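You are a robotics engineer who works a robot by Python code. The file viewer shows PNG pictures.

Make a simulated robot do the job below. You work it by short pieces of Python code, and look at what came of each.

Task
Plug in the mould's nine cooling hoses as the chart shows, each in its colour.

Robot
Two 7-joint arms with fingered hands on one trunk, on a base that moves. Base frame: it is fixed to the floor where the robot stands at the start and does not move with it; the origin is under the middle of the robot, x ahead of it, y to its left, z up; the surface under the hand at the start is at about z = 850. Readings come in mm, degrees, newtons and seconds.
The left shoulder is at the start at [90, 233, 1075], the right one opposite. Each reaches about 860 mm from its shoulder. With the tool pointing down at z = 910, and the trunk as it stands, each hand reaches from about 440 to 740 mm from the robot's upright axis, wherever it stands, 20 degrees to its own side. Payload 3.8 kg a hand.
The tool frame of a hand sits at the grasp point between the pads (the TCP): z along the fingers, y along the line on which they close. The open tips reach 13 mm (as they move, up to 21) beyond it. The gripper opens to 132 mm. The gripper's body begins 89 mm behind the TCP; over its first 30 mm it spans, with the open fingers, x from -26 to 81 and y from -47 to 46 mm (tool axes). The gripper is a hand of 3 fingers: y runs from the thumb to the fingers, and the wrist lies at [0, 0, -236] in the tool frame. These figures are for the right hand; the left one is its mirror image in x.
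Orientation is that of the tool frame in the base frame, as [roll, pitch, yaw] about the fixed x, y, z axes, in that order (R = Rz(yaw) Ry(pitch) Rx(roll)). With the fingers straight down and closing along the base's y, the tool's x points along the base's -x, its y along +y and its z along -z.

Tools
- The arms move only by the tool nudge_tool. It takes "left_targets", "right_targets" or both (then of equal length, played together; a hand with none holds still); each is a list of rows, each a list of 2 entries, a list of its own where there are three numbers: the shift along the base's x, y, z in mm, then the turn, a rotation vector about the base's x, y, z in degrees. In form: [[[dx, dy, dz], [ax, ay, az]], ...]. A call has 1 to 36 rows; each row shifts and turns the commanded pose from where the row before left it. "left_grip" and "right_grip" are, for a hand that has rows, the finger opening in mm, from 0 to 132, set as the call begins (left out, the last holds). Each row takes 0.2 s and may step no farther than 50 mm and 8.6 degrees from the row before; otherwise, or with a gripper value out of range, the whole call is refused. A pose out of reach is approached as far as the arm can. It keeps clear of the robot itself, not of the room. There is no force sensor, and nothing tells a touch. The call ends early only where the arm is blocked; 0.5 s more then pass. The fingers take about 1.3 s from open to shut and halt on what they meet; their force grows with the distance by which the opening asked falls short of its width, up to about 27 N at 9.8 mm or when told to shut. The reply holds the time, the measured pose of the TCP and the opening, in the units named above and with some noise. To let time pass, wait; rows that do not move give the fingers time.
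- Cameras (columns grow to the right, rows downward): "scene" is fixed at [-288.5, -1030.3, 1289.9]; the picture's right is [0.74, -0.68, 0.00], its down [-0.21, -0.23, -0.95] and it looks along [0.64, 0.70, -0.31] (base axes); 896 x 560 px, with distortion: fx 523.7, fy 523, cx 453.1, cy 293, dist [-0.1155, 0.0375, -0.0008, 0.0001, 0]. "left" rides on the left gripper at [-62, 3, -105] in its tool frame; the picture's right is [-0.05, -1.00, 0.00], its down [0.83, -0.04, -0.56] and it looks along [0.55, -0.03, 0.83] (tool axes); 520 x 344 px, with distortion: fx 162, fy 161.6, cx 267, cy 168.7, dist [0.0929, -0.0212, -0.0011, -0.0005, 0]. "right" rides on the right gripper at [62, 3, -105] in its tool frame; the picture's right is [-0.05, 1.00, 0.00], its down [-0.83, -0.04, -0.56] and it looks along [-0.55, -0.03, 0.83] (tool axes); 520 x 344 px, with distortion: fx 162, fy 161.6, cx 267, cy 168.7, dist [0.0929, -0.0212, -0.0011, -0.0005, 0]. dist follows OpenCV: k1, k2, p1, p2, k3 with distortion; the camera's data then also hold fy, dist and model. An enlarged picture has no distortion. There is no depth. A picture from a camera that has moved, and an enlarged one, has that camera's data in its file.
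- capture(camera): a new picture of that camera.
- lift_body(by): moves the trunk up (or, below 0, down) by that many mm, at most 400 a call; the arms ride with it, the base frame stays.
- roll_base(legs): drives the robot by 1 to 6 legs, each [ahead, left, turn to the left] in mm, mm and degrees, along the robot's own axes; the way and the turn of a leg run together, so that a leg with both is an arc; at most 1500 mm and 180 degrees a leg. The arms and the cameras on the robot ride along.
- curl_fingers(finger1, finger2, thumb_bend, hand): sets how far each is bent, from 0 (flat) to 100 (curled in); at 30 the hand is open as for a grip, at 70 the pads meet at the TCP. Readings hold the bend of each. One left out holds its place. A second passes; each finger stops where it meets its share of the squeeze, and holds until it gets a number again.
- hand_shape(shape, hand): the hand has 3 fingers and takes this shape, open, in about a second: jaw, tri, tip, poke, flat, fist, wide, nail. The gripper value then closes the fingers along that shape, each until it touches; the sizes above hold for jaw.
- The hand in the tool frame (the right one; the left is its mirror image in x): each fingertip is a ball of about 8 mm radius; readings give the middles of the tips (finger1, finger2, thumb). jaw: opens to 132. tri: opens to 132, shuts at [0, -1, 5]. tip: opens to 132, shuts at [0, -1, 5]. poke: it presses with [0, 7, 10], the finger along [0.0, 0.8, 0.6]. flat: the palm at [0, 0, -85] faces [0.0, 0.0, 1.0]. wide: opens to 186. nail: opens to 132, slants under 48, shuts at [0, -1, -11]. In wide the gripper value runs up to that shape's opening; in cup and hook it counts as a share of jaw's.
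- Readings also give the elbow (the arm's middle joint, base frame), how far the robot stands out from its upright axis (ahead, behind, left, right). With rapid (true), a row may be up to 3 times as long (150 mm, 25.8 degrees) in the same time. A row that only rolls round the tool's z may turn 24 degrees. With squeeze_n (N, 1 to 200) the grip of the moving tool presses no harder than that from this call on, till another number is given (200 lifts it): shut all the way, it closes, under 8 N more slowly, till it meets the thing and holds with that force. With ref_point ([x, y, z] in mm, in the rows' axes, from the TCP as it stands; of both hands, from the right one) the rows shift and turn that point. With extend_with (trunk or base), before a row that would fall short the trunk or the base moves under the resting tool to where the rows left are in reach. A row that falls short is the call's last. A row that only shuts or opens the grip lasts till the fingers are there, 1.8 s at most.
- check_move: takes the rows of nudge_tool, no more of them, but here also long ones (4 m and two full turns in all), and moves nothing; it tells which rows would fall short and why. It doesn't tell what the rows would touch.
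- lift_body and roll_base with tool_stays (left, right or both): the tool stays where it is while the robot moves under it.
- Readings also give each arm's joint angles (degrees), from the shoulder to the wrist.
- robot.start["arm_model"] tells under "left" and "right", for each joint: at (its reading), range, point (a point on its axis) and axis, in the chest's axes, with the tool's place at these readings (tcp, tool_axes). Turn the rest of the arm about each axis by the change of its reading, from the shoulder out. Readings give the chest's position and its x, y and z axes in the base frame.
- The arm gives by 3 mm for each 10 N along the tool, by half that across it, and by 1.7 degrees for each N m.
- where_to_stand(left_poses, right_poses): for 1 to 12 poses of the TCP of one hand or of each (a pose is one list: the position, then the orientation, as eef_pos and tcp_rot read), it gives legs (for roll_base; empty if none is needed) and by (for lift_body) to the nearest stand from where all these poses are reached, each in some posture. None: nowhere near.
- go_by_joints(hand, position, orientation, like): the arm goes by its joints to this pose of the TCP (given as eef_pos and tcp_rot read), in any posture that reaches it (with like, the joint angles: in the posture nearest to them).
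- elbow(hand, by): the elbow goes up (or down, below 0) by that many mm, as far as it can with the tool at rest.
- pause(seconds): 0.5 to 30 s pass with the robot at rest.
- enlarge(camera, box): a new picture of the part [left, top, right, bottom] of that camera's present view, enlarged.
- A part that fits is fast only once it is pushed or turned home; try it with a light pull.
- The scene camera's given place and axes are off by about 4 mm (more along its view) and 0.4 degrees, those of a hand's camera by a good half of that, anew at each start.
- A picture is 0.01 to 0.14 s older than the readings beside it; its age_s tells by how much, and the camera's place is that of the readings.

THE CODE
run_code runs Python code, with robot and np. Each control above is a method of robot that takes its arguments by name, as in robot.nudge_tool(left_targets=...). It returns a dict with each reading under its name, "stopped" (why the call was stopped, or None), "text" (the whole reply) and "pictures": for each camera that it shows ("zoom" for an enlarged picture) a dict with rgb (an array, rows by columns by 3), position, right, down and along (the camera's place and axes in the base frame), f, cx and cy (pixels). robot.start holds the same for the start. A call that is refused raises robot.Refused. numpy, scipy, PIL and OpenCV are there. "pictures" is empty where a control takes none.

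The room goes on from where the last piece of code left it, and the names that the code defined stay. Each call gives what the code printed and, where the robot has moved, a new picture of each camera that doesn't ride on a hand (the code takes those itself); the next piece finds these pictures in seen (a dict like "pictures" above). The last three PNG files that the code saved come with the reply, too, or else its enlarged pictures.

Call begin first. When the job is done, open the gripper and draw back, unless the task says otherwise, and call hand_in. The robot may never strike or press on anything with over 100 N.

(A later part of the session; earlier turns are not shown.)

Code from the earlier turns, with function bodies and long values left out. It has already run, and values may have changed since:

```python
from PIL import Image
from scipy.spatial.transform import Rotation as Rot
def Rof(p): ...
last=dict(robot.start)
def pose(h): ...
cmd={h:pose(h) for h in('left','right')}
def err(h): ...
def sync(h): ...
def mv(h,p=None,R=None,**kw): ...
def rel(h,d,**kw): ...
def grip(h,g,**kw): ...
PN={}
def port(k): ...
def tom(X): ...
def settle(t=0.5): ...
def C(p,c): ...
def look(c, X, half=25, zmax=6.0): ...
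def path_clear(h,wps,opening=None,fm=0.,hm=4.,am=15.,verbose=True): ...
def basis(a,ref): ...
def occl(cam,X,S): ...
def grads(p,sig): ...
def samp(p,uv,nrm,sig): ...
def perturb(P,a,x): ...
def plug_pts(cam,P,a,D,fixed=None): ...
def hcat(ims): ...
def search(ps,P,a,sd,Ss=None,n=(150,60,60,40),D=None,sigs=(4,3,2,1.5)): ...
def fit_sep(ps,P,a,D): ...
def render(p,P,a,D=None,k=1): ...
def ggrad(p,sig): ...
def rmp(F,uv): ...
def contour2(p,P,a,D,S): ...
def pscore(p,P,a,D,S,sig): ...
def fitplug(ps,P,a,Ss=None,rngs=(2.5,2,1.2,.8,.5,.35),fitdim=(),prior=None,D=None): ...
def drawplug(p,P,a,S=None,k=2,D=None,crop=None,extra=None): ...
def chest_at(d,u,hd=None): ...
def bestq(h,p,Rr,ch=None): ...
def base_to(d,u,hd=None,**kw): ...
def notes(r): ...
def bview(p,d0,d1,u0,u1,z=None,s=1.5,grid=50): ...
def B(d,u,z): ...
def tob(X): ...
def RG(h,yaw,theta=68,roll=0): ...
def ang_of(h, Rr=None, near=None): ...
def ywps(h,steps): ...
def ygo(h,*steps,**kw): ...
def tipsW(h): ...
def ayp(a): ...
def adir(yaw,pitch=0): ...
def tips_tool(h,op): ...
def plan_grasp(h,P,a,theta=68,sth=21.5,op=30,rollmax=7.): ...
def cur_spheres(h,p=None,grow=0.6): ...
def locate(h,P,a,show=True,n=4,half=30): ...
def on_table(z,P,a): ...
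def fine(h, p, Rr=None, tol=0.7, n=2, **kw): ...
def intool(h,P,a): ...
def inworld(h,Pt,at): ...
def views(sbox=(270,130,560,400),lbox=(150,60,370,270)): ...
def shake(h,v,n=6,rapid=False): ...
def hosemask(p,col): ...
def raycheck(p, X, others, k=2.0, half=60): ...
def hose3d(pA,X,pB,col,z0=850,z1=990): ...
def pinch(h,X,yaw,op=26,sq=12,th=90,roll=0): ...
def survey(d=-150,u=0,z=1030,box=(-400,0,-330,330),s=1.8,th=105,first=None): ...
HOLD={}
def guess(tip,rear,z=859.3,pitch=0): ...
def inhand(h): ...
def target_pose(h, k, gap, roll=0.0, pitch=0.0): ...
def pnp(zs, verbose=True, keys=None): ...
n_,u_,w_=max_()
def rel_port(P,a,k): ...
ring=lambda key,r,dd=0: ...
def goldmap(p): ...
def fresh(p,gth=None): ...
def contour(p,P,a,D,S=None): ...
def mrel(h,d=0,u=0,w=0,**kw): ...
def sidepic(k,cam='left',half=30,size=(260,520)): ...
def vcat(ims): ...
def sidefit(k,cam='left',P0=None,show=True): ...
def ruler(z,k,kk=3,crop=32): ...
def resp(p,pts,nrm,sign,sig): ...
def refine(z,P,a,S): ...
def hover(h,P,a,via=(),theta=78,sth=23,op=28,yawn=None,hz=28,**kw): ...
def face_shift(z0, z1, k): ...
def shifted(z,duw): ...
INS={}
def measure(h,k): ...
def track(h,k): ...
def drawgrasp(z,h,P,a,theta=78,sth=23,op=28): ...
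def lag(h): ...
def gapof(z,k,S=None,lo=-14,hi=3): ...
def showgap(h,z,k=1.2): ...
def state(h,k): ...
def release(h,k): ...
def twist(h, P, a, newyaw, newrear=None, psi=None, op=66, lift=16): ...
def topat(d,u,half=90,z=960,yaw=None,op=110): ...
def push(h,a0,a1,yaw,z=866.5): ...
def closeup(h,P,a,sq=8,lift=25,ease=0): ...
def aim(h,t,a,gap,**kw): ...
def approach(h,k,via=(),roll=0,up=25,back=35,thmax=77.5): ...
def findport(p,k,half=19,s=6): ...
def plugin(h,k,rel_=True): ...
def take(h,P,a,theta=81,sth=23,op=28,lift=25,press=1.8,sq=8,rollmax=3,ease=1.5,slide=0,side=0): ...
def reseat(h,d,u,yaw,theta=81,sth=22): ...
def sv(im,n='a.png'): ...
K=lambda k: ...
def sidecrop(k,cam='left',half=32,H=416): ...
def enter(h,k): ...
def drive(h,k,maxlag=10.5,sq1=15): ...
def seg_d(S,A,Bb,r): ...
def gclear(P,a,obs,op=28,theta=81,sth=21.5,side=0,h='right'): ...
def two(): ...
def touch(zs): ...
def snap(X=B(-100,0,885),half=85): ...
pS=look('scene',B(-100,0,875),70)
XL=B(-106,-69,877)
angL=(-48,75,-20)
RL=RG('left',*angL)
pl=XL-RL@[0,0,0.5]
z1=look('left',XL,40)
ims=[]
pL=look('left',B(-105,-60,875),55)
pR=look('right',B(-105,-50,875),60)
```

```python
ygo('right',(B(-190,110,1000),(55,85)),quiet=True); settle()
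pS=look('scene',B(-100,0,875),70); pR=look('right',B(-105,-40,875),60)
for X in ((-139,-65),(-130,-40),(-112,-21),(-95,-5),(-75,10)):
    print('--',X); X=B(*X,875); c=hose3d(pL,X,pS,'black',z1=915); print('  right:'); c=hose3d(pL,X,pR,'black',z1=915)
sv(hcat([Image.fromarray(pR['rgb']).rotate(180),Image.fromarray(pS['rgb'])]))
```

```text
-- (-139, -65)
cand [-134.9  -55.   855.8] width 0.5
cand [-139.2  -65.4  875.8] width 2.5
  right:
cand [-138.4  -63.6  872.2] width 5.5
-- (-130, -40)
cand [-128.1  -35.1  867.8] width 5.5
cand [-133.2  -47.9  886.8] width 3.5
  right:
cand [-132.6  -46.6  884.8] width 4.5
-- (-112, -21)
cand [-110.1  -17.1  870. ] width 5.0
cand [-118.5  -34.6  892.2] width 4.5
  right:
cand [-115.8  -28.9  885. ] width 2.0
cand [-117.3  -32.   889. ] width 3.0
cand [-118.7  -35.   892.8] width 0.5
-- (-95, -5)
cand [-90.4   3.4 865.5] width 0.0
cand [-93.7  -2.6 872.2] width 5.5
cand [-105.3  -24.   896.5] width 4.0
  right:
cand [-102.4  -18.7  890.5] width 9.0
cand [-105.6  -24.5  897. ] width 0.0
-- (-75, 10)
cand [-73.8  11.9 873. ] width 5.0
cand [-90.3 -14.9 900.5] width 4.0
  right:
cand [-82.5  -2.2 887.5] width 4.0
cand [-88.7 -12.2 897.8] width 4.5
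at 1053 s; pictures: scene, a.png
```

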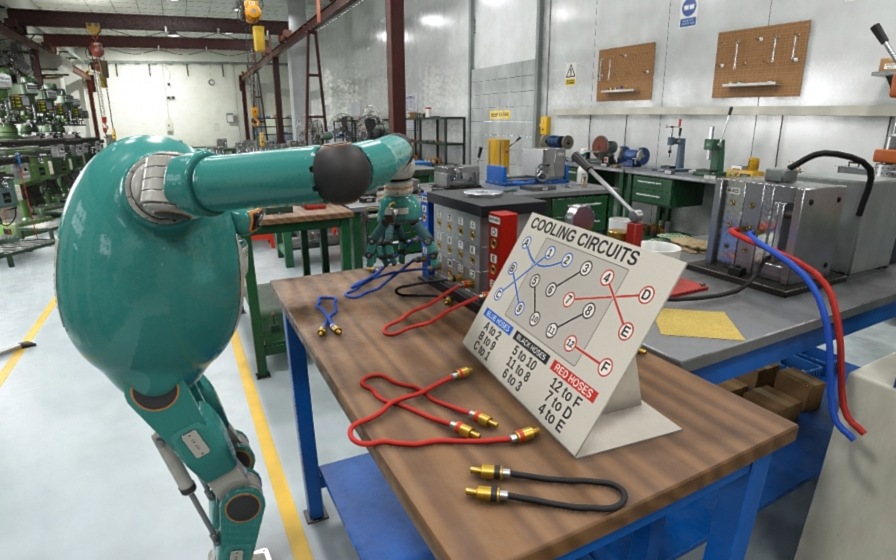

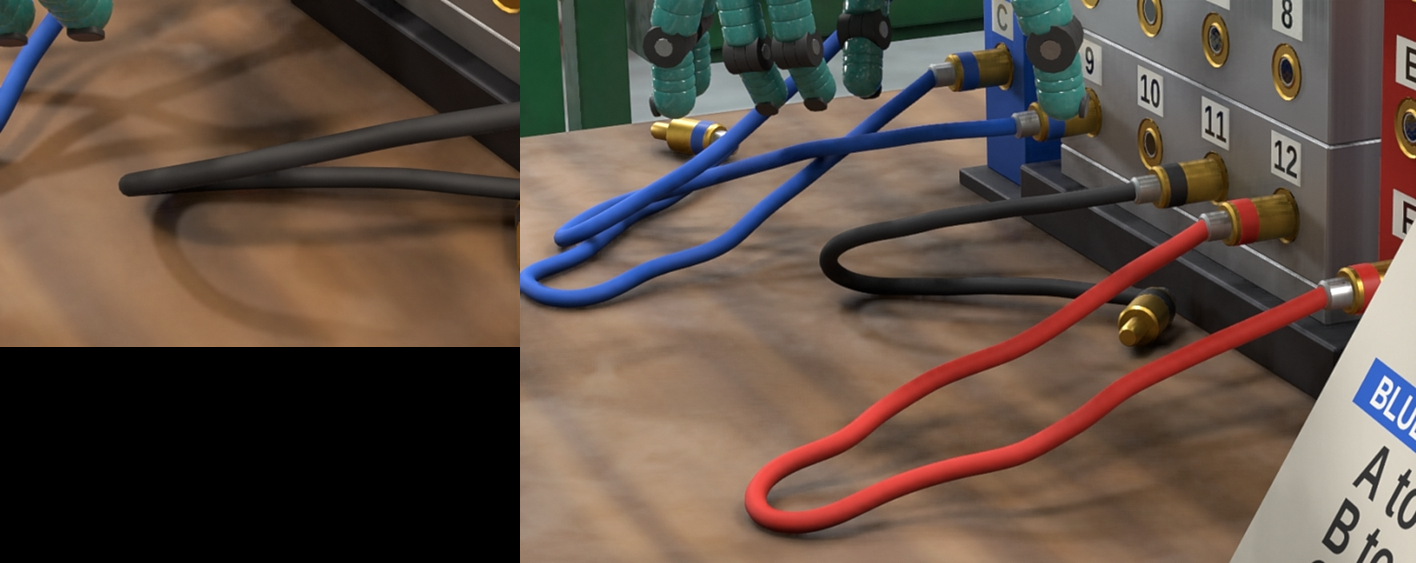

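```python
ygo('right',(B(-200,190,1020),(-30,90)),quiet=True,grip=40)
XL=B(-124,-39,888); angL=(-43,76,-15); RL=RG('left',*angL); pl=XL-RL@[0,0,-4]
print(ygo('left',(pl-RL[:,2]*50,angL),quiet=True,grip=30),path_clear('left',[(pl,RL)],30,0,3,10))
mv('left',pl-RL[:,2]*15,step=10,quiet=True); fine('left',pl,step=6)
z1=look('left',XL,40); grip('left',0,squeeze_n=10)
ims=[]
ygo('left',(B(-130,-45,915),None),(B(-133,-50,975),(-42,70,-20)),step=10,quiet=True); snap(B(-110,-20,940),110)
ygo('left',(B(-135,-50,1020),(-42,65,-20)),step=8,quiet=True); snap(B(-110,-20,950),110)
ygo('left',(B(-138,-50,1045),(-42,65,-20)),step=8,quiet=True); settle(1); snap(B(-110,-20,960),110)
sv(hcat(ims)); sv(hcat([Image.fromarray(z1['rgb']).rotate(180),Image.fromarray(look('left',pose('left')[0],70)['rgb']).rotate(180)]),'b.png')
```

```text
True True
left open 0.2 [[-12.9, 6.4, 4.9], [11.6, 5.8, 4.5], [0.6, -4.3, 3.1]]
at 1071 s; pictures: scene, a.png, b.png
```

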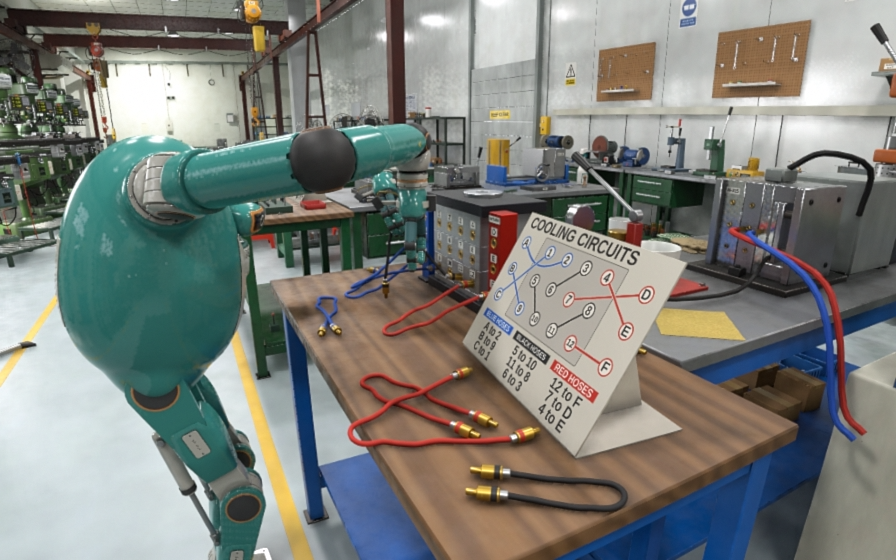

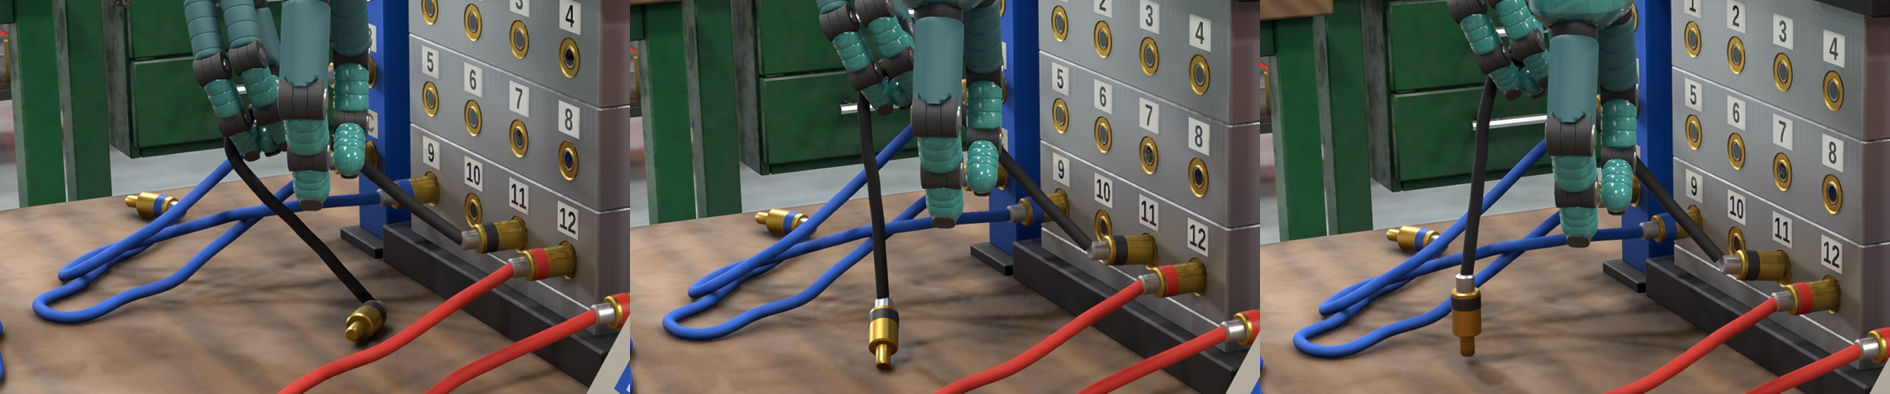

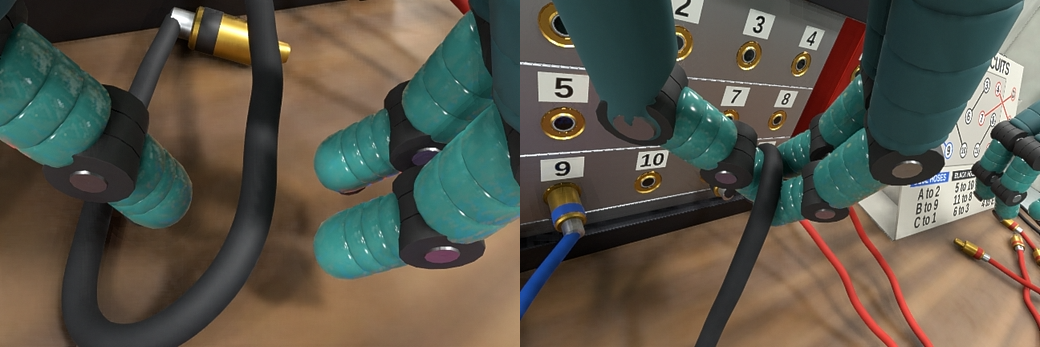

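```python
ygo('left',(B(-140,-5,1072),(-35,60,-25)),step=8,quiet=True); settle(2)
DOWN=np.array([0,0,-1.])
def hang_pose(h,P,psi,thg=75,sth=21.5,depth=1.5,a=DOWN):
    Rr=RG(h,psi,thg+90); a0=DOWN; v=np.cross(a0,a); Rr=Rot.from_rotvec(v).as_matrix()@Rr
    return P-a*sth-Rr@[0,0,4.2-depth],Rr
P0=B(-170,-15,900); pg,Rg=hang_pose('right',P0,-105)
okk=ygo('right',(B(-190,150,1000),(-90,125)),(pg-Rg[:,2]*90,(-105,165)),grip=40,squeeze_n=200)
pR=look('right',P0+[0,0,15],60); pS=look('scene',P0+[0,0,50],130)
sv(hcat([Image.fromarray(pR['rgb']).rotate(180),Image.fromarray(pS['rgb'])]))
```

```text
!! off left [  8.   -2.2 -14.7] [0.9 0.6 0.2]
right [381.8 -98.9 944.4] [-178.5  -75.1   58.7] e [-0.7 -0.9 -1.1] [0.3 0.3 0.1] open 40.3 q [32.2, 71.2, -40.0, 101.7, 151.6, -40.7, -1.3]
at 1080 s; pictures: scene, a.png
```

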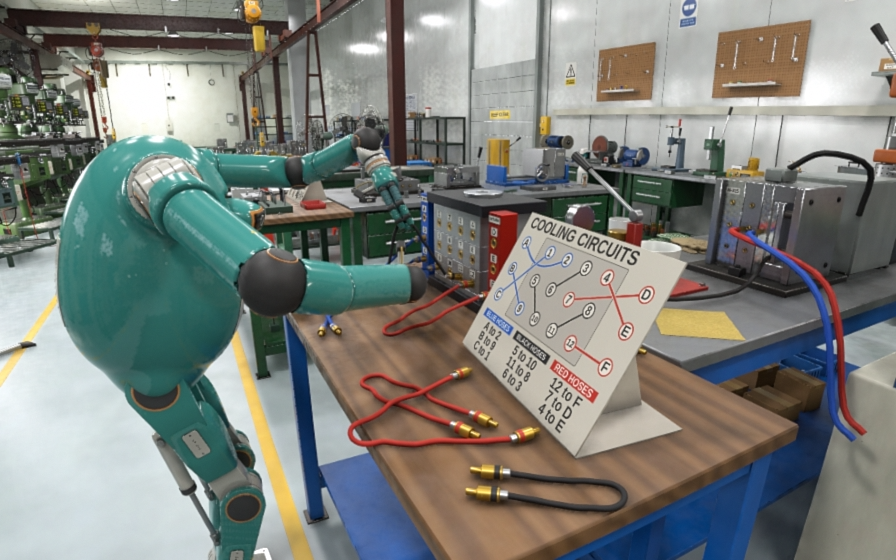

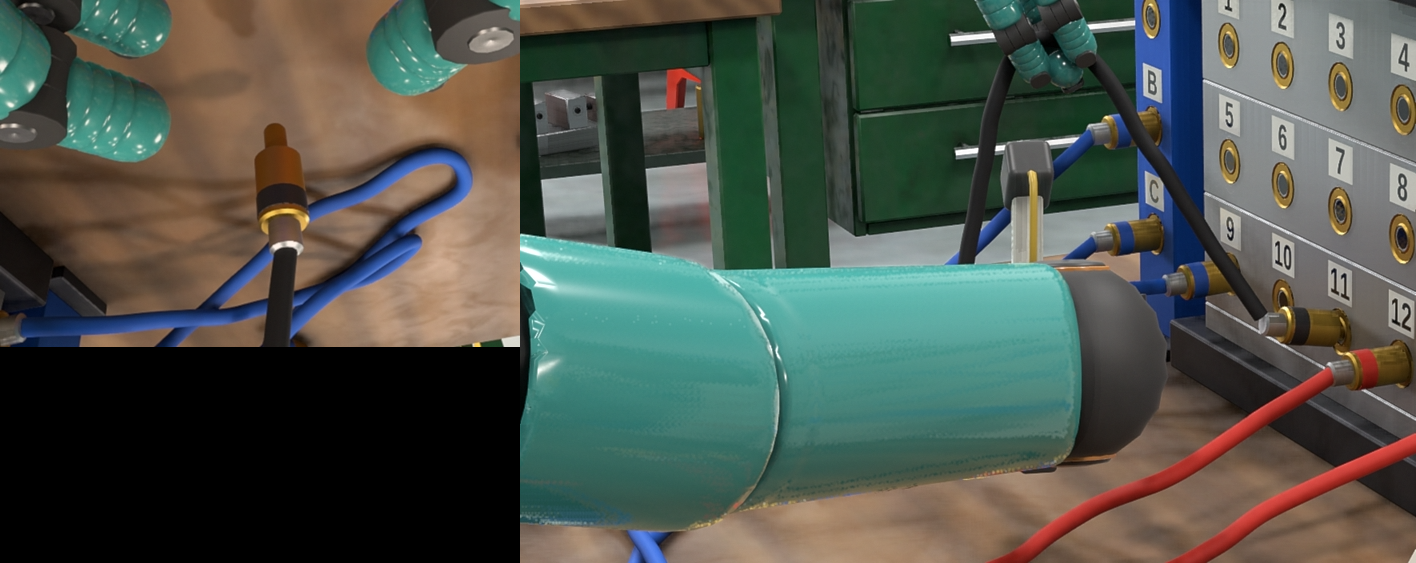

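```python
print(last['left_joint angles'],tob(pose('left')[0]),last['left_fingertips'],last.get('left joints allow'))
print([l for l in last['text'].split('\n') if 'allow' in l])
v=(port('11')-38*n_)-pose('left')[0]; print(np.linalg.norm(v)); v/=np.linalg.norm(v)
for i in range(3):
    p0=pose('left')[0]; rel('left',6*v,quiet=True); settle(); print('moved',(pose('left')[0]-p0)@v,last['left_joint angles'])
sync('left')
sv(hcat([Image.fromarray(look('left',pose('left')[0],50)['rgb']).rotate(180),Image.fromarray(look('scene',port('11')+[0,0,60],100)['rgb'])]))
```

```text
[85.6, 32.0, -51.4, 88.6, 82.5, -70.7, -48.1] [-130.8   -5.  1058.7] [[-11.5, -2.3, 3.5], [12.2, 1.6, 4.6], [0.3, -9.4, 7.5]] None
[]
175.52849916847083
moved 2.113833958989742 [85.5, 31.6, -51.6, 88.2, 82.2, -70.3, -48.3]
moved 2.487346114661294 [85.4, 31.3, -51.7, 87.6, 82.0, -69.9, -49.0]
moved 3.2293054662478373 [85.3, 30.9, -51.8, 87.0, 81.7, -69.4, -49.4]
at 1085 s; pictures: scene, a.png
```

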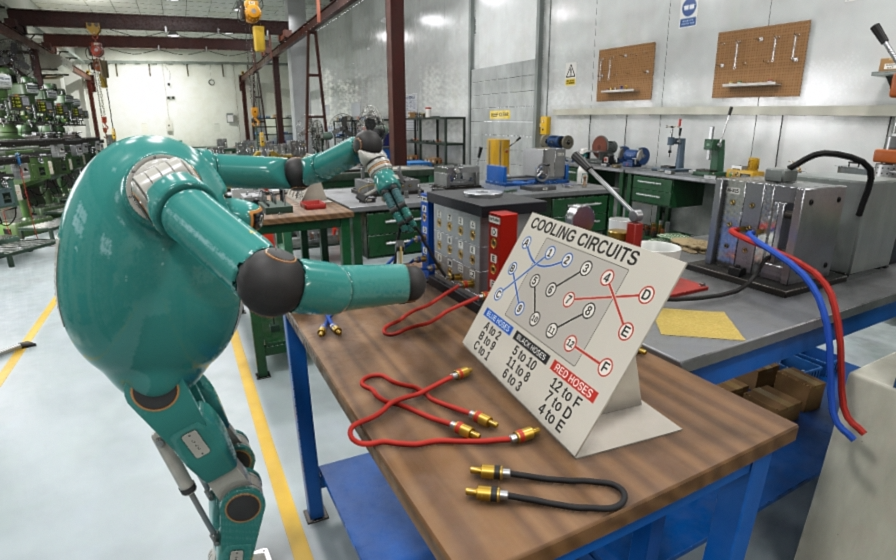

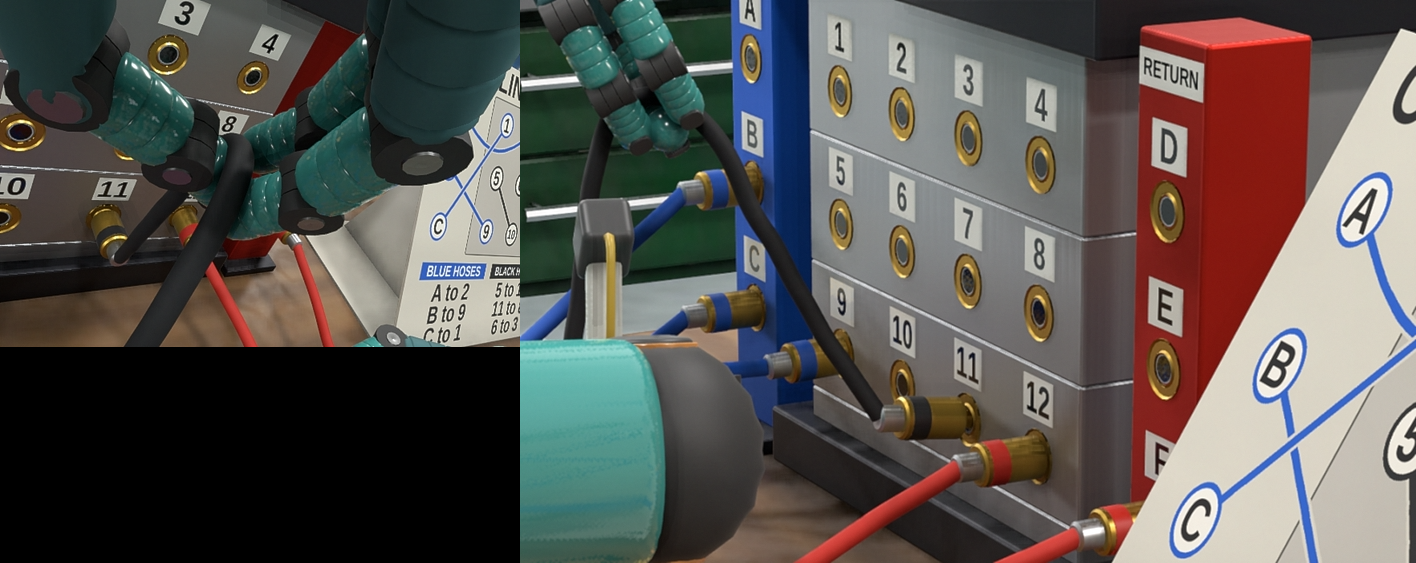

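```python
for i in range(3):
    p0=pose('left')[0]; rel('left',5*v,quiet=True); settle(); m=(pose('left')[0]-p0)@v; print('moved',m,last['left_fingertips'])
    if m>4.4: break
sync('left')
zs=look('scene',port('11')-15*n_,25)
sv(hcat([Image.fromarray(zs['rgb']),sidecrop('11',half=35)]))
```

```text
moved 2.4731693921974793 [[-11.5, -2.3, 3.5], [11.7, 3.2, 5.5], [-0.1, -8.0, 5.8]]
moved 4.20322053944103 [[-11.5, -2.3, 3.5], [12.1, 3.9, 5.6], [-0.7, -6.4, 6.2]]
moved 3.7087633158687834 [[-11.5, -2.3, 3.5], [12.1, 3.9, 5.6], [0.6, -6.2, 5.7]]
at 1089 s; pictures: scene, a.png
```

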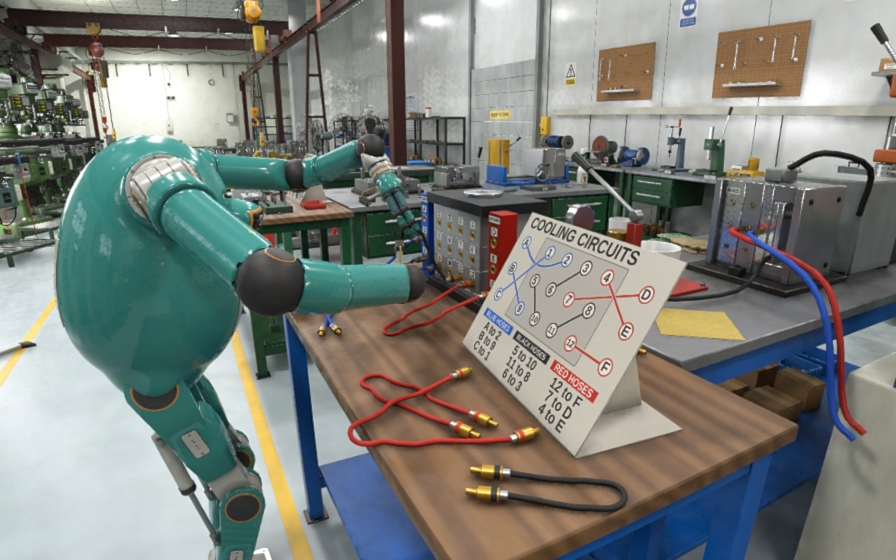

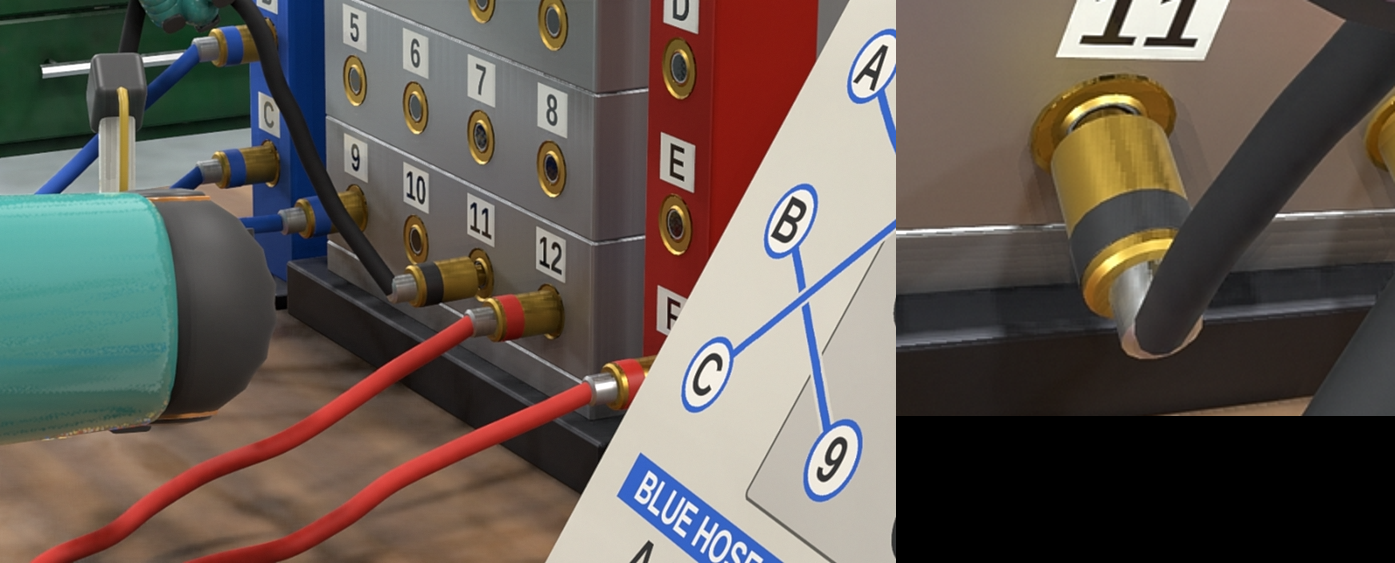

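```python
ygo('right',(B(-200,150,1000),(-90,125)),(B(-190,150,1030),(-20,85)),quiet=True)
print(tob(pose('left')[0]),ang_of('left'))
J=port('11')-44*n_
def arc(h,X1,ang1,r,n=5):
    X0=cmd[h][0]; a0=ang_of(h); r0=np.linalg.norm(X0-J); out=[]
    for t in np.arange(1,n+1)/n:
        X=X0*(1-t)+X1*t-J; out.append((J+X/np.linalg.norm(X)*(r0*(1-min(1,2*t))+r*min(1,2*t)),tuple(a0*(1-t)+np.array(ang1)*t)))
    return out
print(np.linalg.norm(cmd['left'][0]-J))
ygo('left',*arc('left',B(-120,-85,978),(-50,65,-25),146),step=7,astep=3)
zs=look('scene',port('11')-45*n_,80); sv(hcat([Image.fromarray(zs['rgb']),sidecrop('11',half=35)]))
```

```text
[-121.4    4.2 1044.9] [-35.3  59.8 -25. ]
154.3189800888785
left [495.9  31.1 975.6] [152.6 -22.6 -53.6] e [0.7 1.9 0.1] [-0.2  0.1  0.1] open 0.2 q [76.6, 34.2, -49.5, 76.1, 94.2, -75.9, -84.2]
at 1098 s; pictures: scene, a.png
```

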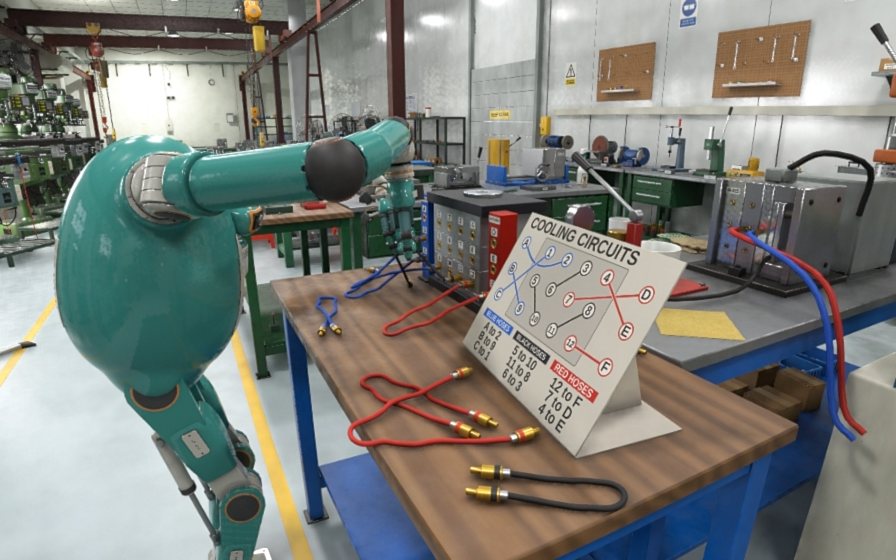

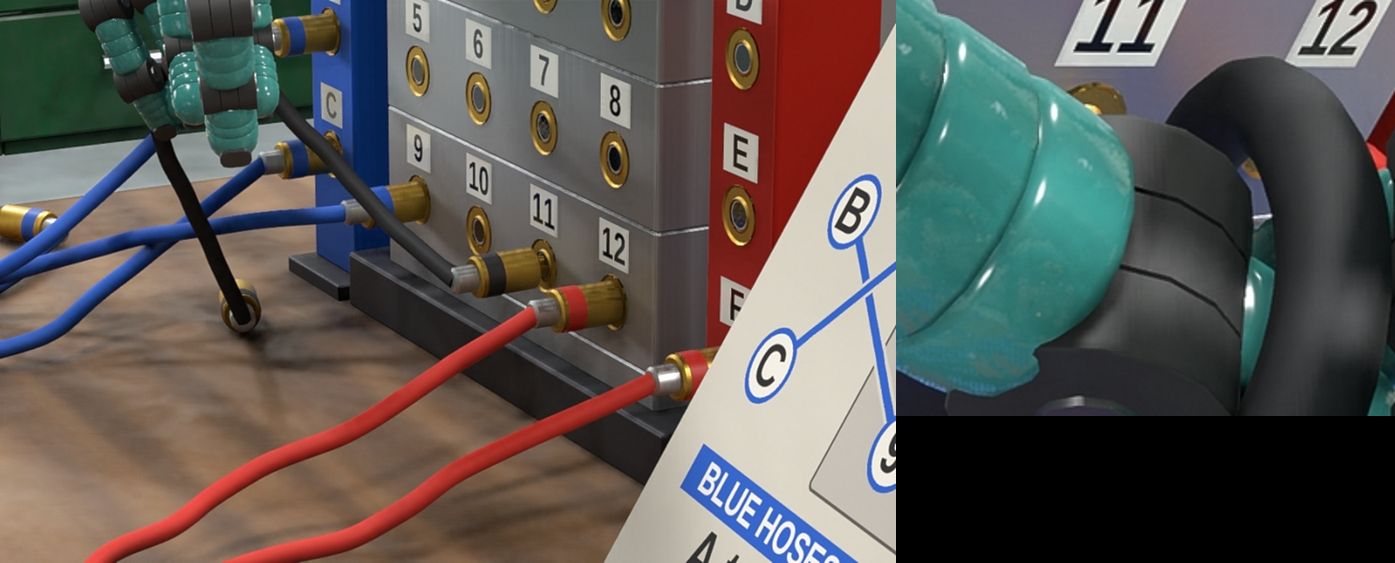

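```python
def over_port(h,k,g=-6,th=75,roll=0,op=26,hz=32,sth=21.5,depth=1.5,via=()):
    Rr=RG(h,0,th,roll); p=port(k)+(g-sth)*n_-Rr@[0,0,4.2-depth]
    if not ygo(h,*via,(p-Rr[:,2]*(hz+35)-15*n_,(0,th,roll)),(p-Rr[:,2]*hz,(0,th,roll)),grip=op,squeeze_n=200,quiet=True,step=20): return None
    settle(); z=look(h,port(k)-12*n_+4*w_,36); g,s,z=gapof(z,k,cur_spheres(h)); P,a=INS['Pa']; print('gap',round(g,1),'score',round(s,3),INS['tilt'],tom(P)[1:]-PN[k])
    return g,Rr,showgap(h,z)
r=over_port('right','11',via=[(B(-110,60,1020),(0,78))])
g,Rr,im=r; sv(hcat([im,Image.fromarray(look('scene',port('11')-45*n_+[0,0,30],100)['rgb'])]))
```

```text
gap -5.5 score 0.231 [-1.5 -1.7] [-0.4 -2.2]
at 1103 s; pictures: scene, a.png
```

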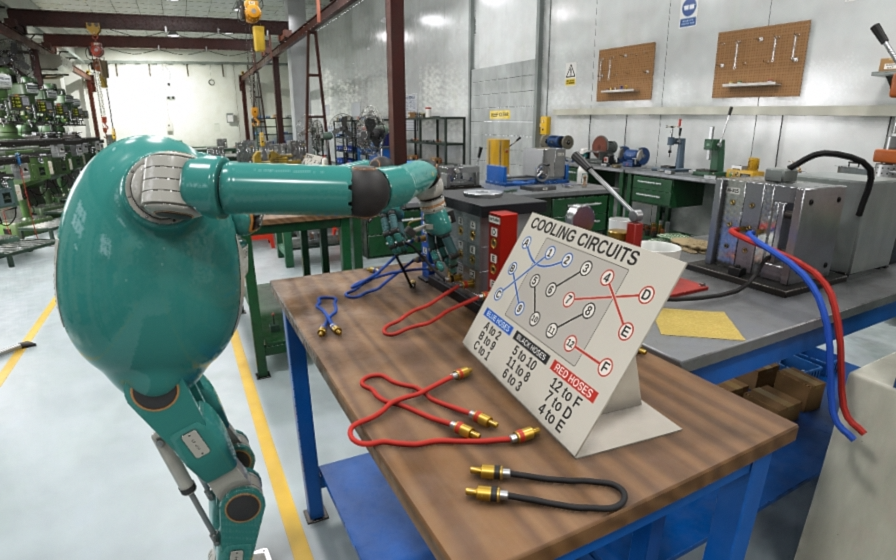

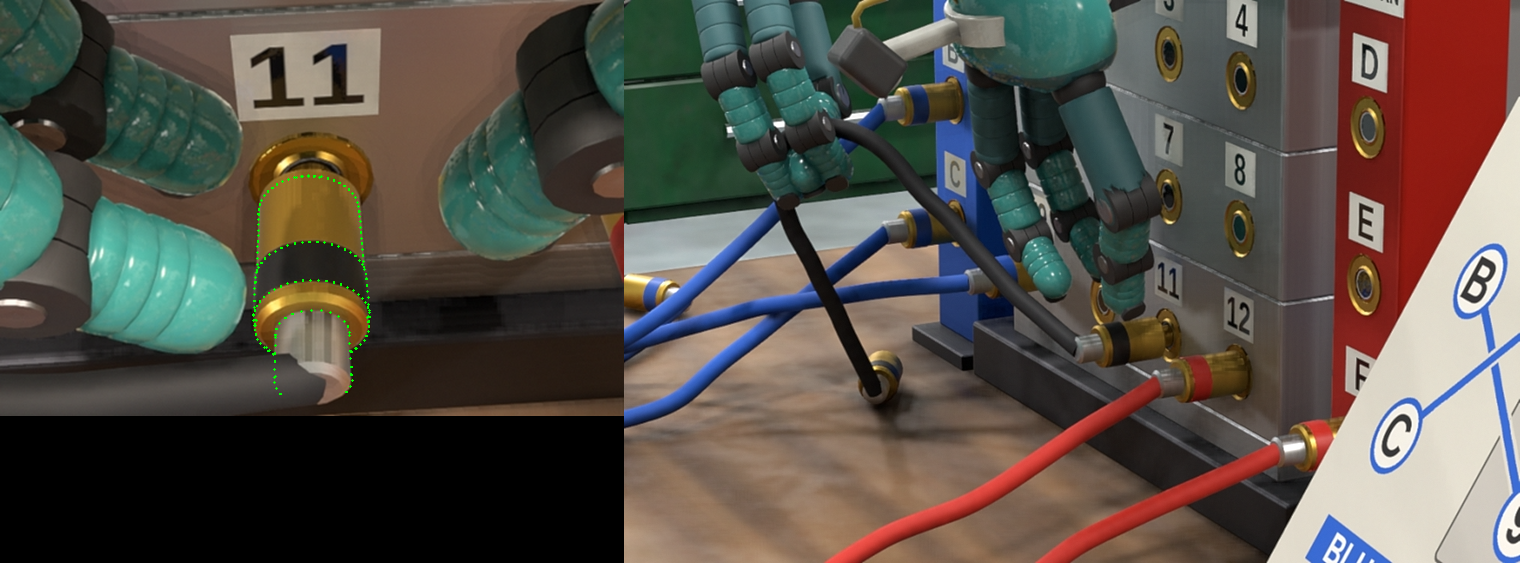

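```python
def grip_in_port(h,k,g,Rr,sth=21,depth=1.0,sq=10):
    P=port(k)+g*n_+np.clip(tom(INS['Pa'][0])[1]-PN[k][0],-1.5,1.5)*u_; p=P-sth*n_-Rr@[0,0,4.2-depth]
    if not path_clear(h,[(p,Rr)],None,0,2,10): return None
    fine(h,p-Rr[:,2]*18,step=8); e=cmd[h][0]-(p-Rr[:,2]*18); mv(h,p+e,step=5,quiet=True); print('at',tom(pose(h)[0])-tom(p))
    z0=look(h,port(k)-12*n_+4*w_,36)
    grip(h,0,squeeze_n=sq); settle()
    z=look(h,port(k)+4*w_-5*n_,36); g,s,z=gapof(z,k,cur_spheres(h)); P,a=INS['Pa']; Rc=Rof(z); print('gap',round(g,1),round(s,3),last[h+'_opening'])
    pp,Rq=pose(h); HOLD[h]=((P-pp)@Rq,a@Rq)
    INS.update(z=z,Pc=Rc@(P-z['position']),ac=Rc@a,g=g,l0=lag(h),pitch=0)
    return hcat([Image.fromarray(z0['rgb']).rotate(180),showgap(h,z,1.0)])
im=grip_in_port('right','11',g,Rr); sv(im,'b.png')
if last['right_opening']>8 and INS['g']>-10:
    g,im=drive('right','11')
    if g>-2: im=hcat([im,release('right','11')])
    sv(im)
```

```text
at [ 0.9 -2.5 -2.1]
right open 11.8 [[11.1, 13.8, 4.7], [-12.2, 14.7, 5.0], [-0.6, -14.4, 4.2]]
gap -5.7 0.216 11.7
track tip [ 7.6  0.9 -0.2] ang [-4.4  1.4] match 1.0
  gap -6.7 tilt [-4.5  1.7] 0.217 lag [1.5 0.6 0.1] open 11.7
right open 11.5 [[12.1, 13.6, 5.5], [-11.5, 13.8, 4.6], [-0.2, -14.0, 3.9]]
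track tip [ 9.5  1.  -1.7] ang [-4.3  1.3] match 0.99
  gap -5.7 tilt [-3.9  0.6] 0.215 lag [4.  1.3 0.5] open 11.8
track tip [10.2  0.8 -2.1] ang [-4.3  1.1] match 0.98
  gap -4.9 tilt [-4.9  1.1] 0.223 lag [4.  2.6 0.1] open 11.9
track tip [13.2  1.4 -3.1] ang [-4.3  1.1] match 0.95
  gap -5.7 tilt [-4.5 -4.5] 0.223 lag [2.7 0.8 1.7] open 12.3
right open 11.9 [[10.7, 10.6, 4.0], [-11.6, 13.2, 3.2], [-0.5, -12.7, 3.7]]
track tip [13.4  1.7 -3.8] ang [-4.1  0.9] match 0.95
  gap -5.9 tilt [-4.3 -5.1] 0.224 lag [4.5 1.1 2.1] open 11.5
track tip [13.7  1.6 -4. ] ang [-4.   0.7] match 0.94
  gap -5.4 tilt [-4.5 -5. ] 0.219 lag [6.4 1.6 2.2] open 11.4
track tip [13.8  1.7 -4. ] ang [-4.   0.7] match 0.94
  gap -5.3 tilt [-4.5 -5. ] 0.219 lag [8.3 2.2 2.2] open 11.4
track tip [12.6  1.7 -3.3] ang [-3.8  0.5] match 0.93
  gap -6.0 tilt [-4.5 -4.4] 0.23 lag [11.   5.1  2.6] open 11.4
at 1114 s; pictures: scene, b.png, a.png
```

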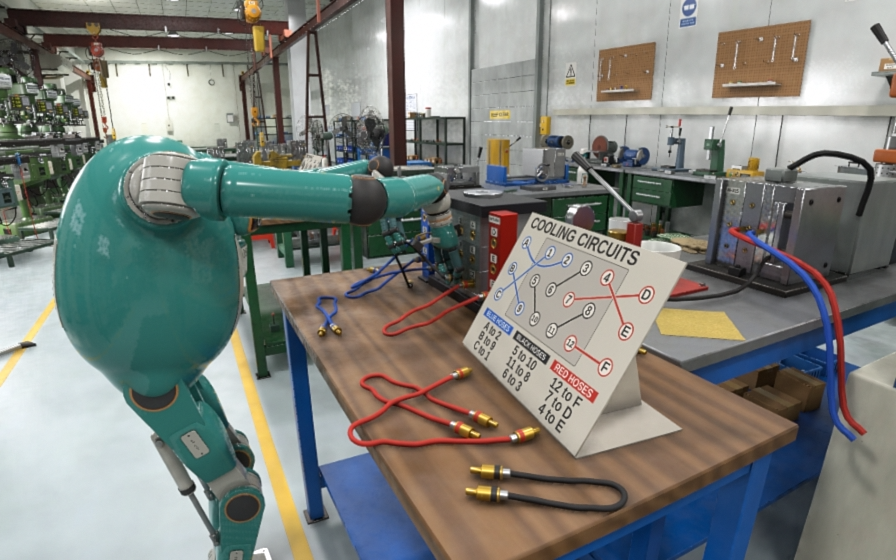

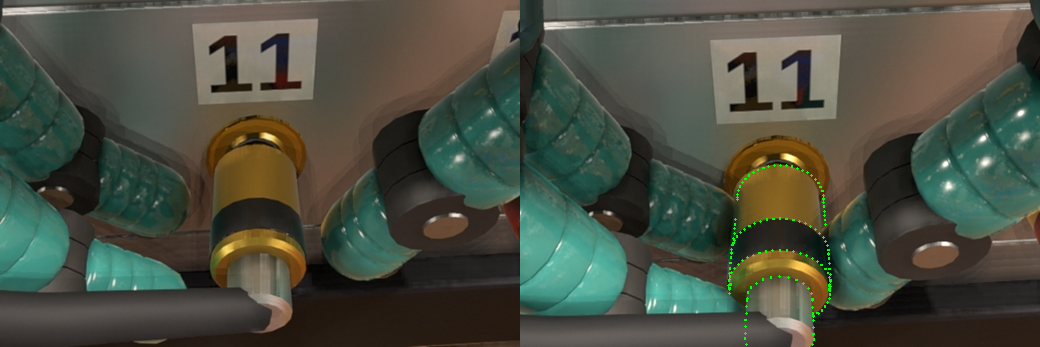

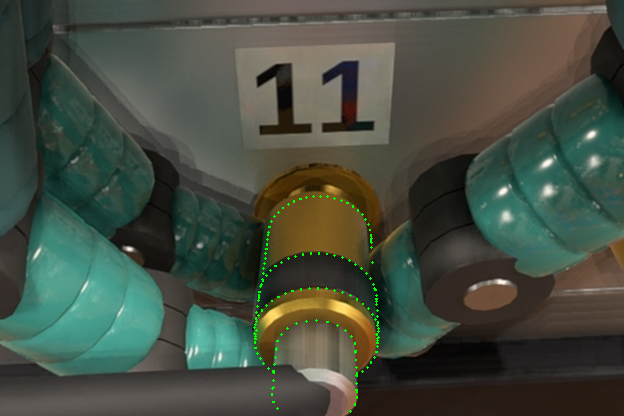

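```python
l=lag('right')-INS['l0']; mrel('right',-l[0]+0.5,-l[1]+1,-l[2]+1,step=3,squeeze_n=8,grip=0)
grip('right',26,squeeze_n=200); settle()
print('left err',err('left')[0],last['left_fingertips'],np.linalg.norm(pose('left')[0]-J))
v=J-pose('left')[0]; v/=np.linalg.norm(v); p0=pose('left')[0]; rel('left',10*v,step=5,quiet=True); settle(); print('moved',(pose('left')[0]-p0)@v)
t,g,s,l,z=state('right','11'); print(tob(pose('right')[0]))
sv(hcat([showgap('right',z),Image.fromarray(look('scene',port('11')-45*n_+[0,0,30],80)['rgb'])]))
```

```text
right open 29.0 [[12.2, 20.0, 5.7], [-11.8, 25.0, 5.2], [-0.3, -23.6, 4.7]]
left err [1.3 2.8 0. ] [[-11.9, -0.6, 3.9], [12.3, -0.8, 3.5], [0.0, 2.7, 1.6]] 148.11228258798116
moved 9.884984295892973
track tip [12.5 -1.7 -0.5] ang [-4.2  1.4] match 0.95
  gap -6.8 tilt [-1.7 -3.3] 0.228 lag [ 0.6  3.7 -1.7] open 27.3
[-20.5  24.6 915. ]
at 1120 s; pictures: scene, a.png
```

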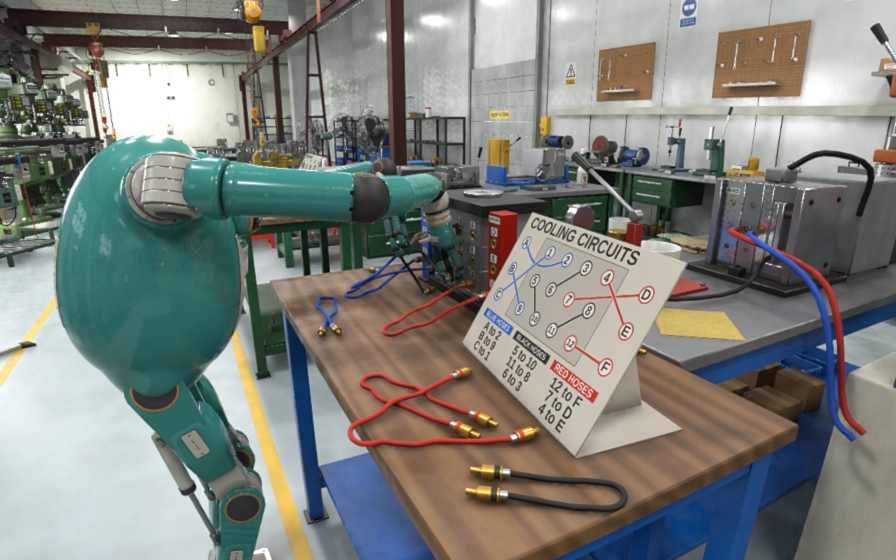

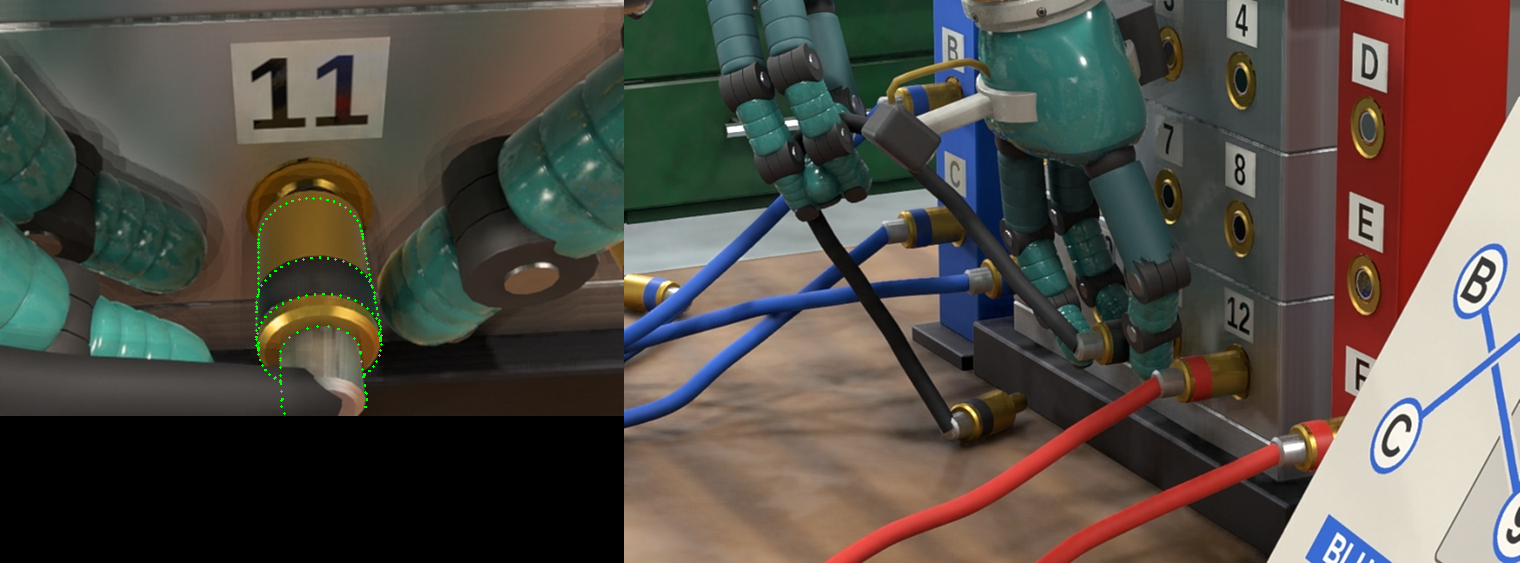

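```python
print(tob(port('11')),tob(cmd['right'][0]),ang_of('right'),last['right_joint angles'],err('right'))
Rr=RG('right',0,76,0); tgt=port('11')+(-6.5-21.5)*n_-Rr@[0,0,4.2+1.2]
for i in range(3):
    e=pose('right')[0]-tgt; print(tom(pose('right')[0])-tom(tgt))
    if np.linalg.norm(e)<0.8: break
    mv('right',cmd['right'][0]-np.clip(e,-7,7),Rr,step=3,quiet=True); settle()
print(tom(pose('right')[0])-tom(tgt),lag('right'))
z=look('right',port('11')-12*n_+4*w_,36); g,s,z=gapof(z,'11',cur_spheres('right')); print(g,s,INS['tilt'],intool('right',*INS['Pa']))
sv(showgap('right',z))
```

```text
[ -0.   30.  913.8] [-19.9  26.2 913.4] [ 0. 75.  0.] [85.1, 37.5, -68.7, 66.9, 73.2, -77.8, -42.3] (array([-0.2,  1.6,  1.6]), array([0.1, 0.2, 0.1]))
[ 8.8 -5.4 -4.1]
[ 4.5  4.4 -0.1]
[ 0.4 -3.4 -1. ]
[0.3 0.  0. ] [-1.9 -0.1 -0.6]
in hand P [-20.7   0.9  12.6] theta 72.9 side -0.8 s [33.7 10.  21.5] rad [20.3 20.6 24.9] lat [-5.   8.4  3.4]
-5.873609389141914 0.22517325323022924 [-0.8 -3.2] (array([-20.7,   0.9,  12.6]), array([-1. , -0. ,  0.3]))
at 1124 s; pictures: scene, a.png
```

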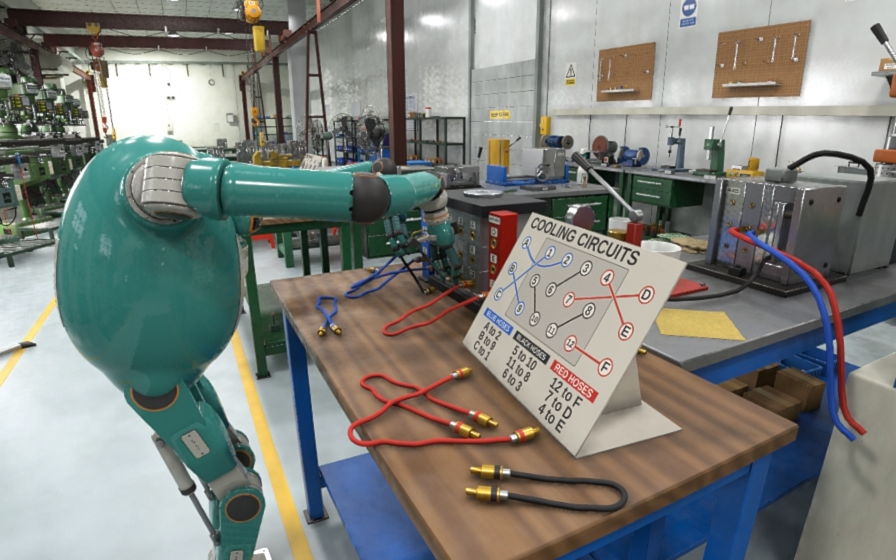

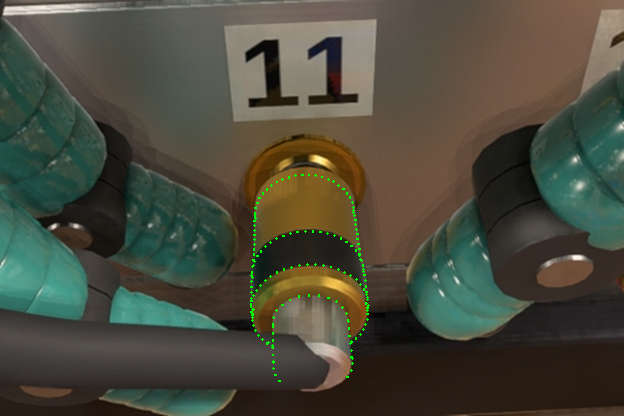

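```python
def close_in_port(h,k,sq=10):
    grip(h,0,squeeze_n=sq); settle()
    z=look(h,port(k)+4*w_-5*n_,36); g,s,z=gapof(z,k,cur_spheres(h)); P,a=INS['Pa']; Rc=Rof(z); print('gap',round(g,1),round(s,3),INS['tilt'],last[h+'_opening'])
    HOLD[h]=intool(h,P,a); INS.update(z=z,Pc=Rc@(P-z['position']),ac=Rc@a,g=g,l0=lag(h),pitch=0)
    return showgap(h,z)
mrel('right',-1,-1.2,0); im0=close_in_port('right','11')
if abs(INS['tilt'][0])<3 and last['right_opening']>8:
    g,im=drive('right','11',maxlag=8.5)
    if g>-2: im=hcat([im,release('right','11')])
    im0=hcat([im0,im])
sv(im0)
```

```text
right open 13.7 [[12.4, 11.4, 6.0], [-11.2, 15.2, 4.7], [0.2, -18.0, 4.2]]
gap -5.6 0.207 [ 2.2 -2.2] 12.7
in hand P [-22.2  -0.9  13. ] theta 73.9 side 2.2 s [34.3 11.2 24.3] rad [12.6 15.7 14.6] lat [-8.3 17.7 10.2]
track tip [ 8.6 -0.6 -1.6] ang [ 2.2 -2.3] match 0.99
  gap -6.0 tilt [ 1.8 -2.2] 0.207 lag [ 1.4 -0.4  0.1] open 12.4
right open 12.6 [[11.7, 10.2, 5.1], [-12.2, 13.6, 5.1], [-0.1, -16.2, 3.9]]
track tip [ 9.5 -0.9 -2.2] ang [ 2.1 -2.6] match 0.99
  gap -4.6 tilt [ 1.2 -1.4] 0.204 lag [4.5 0.  1.3] open 12.6
track tip [11.  -1.7 -2.5] ang [ 2.1 -2.6] match 0.97
  gap -4.1 tilt [-0.5 -2.2] 0.223 lag [ 6.  -0.1  1.4] open 12.9
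right open 12.7 [[11.7, 10.2, 5.1], [-11.8, 12.9, 4.3], [-0.1, -15.0, 3.2]]
track tip [11.3 -1.7 -2.4] ang [ 2.2 -2.6] match 0.97
  gap -4.6 tilt [-0.6 -1.6] 0.187 lag [7.7 1.5 1.9] open 12.9
track tip [12.8 -1.6 -1.4] ang [ 2.1 -2.7] match 0.89
  gap -3.1 tilt [-0.5 -2.1] 0.188 lag [7.6 0.8 1.7] open 12.9
track tip [15.3 -1.6 -1.7] ang [ 2.3 -2.7] match 0.86
  gap -0.6 tilt [-0.2 -2.7] 0.197 lag [6.  0.8 0.7] open 12.9
track tip [15.9 -1.5 -2.2] ang [ 2.2 -2.8] match 0.86
  gap -0.3 tilt [-0.4 -3.1] 0.2 lag [7.8 0.8 0.7] open 13.0
track tip [14.2 -1.  -1. ] ang [ 2.1 -1.8] match 0.88
  gap 0.1 tilt [ 0.5 -2. ] 0.193 lag [-2.2 -0.   1.4] open 11.9
pull: moved [-1.4  1.1  0. ]
right open 28.4 [[11.9, 22.3, 4.8], [-12.3, 21.9, 4.8], [-0.5, -23.2, 3.9]]
SEATED gap -1.4 [-0.9 -5.8] 0.217 match 0.85
at 1138 s; pictures: scene, a.png
```

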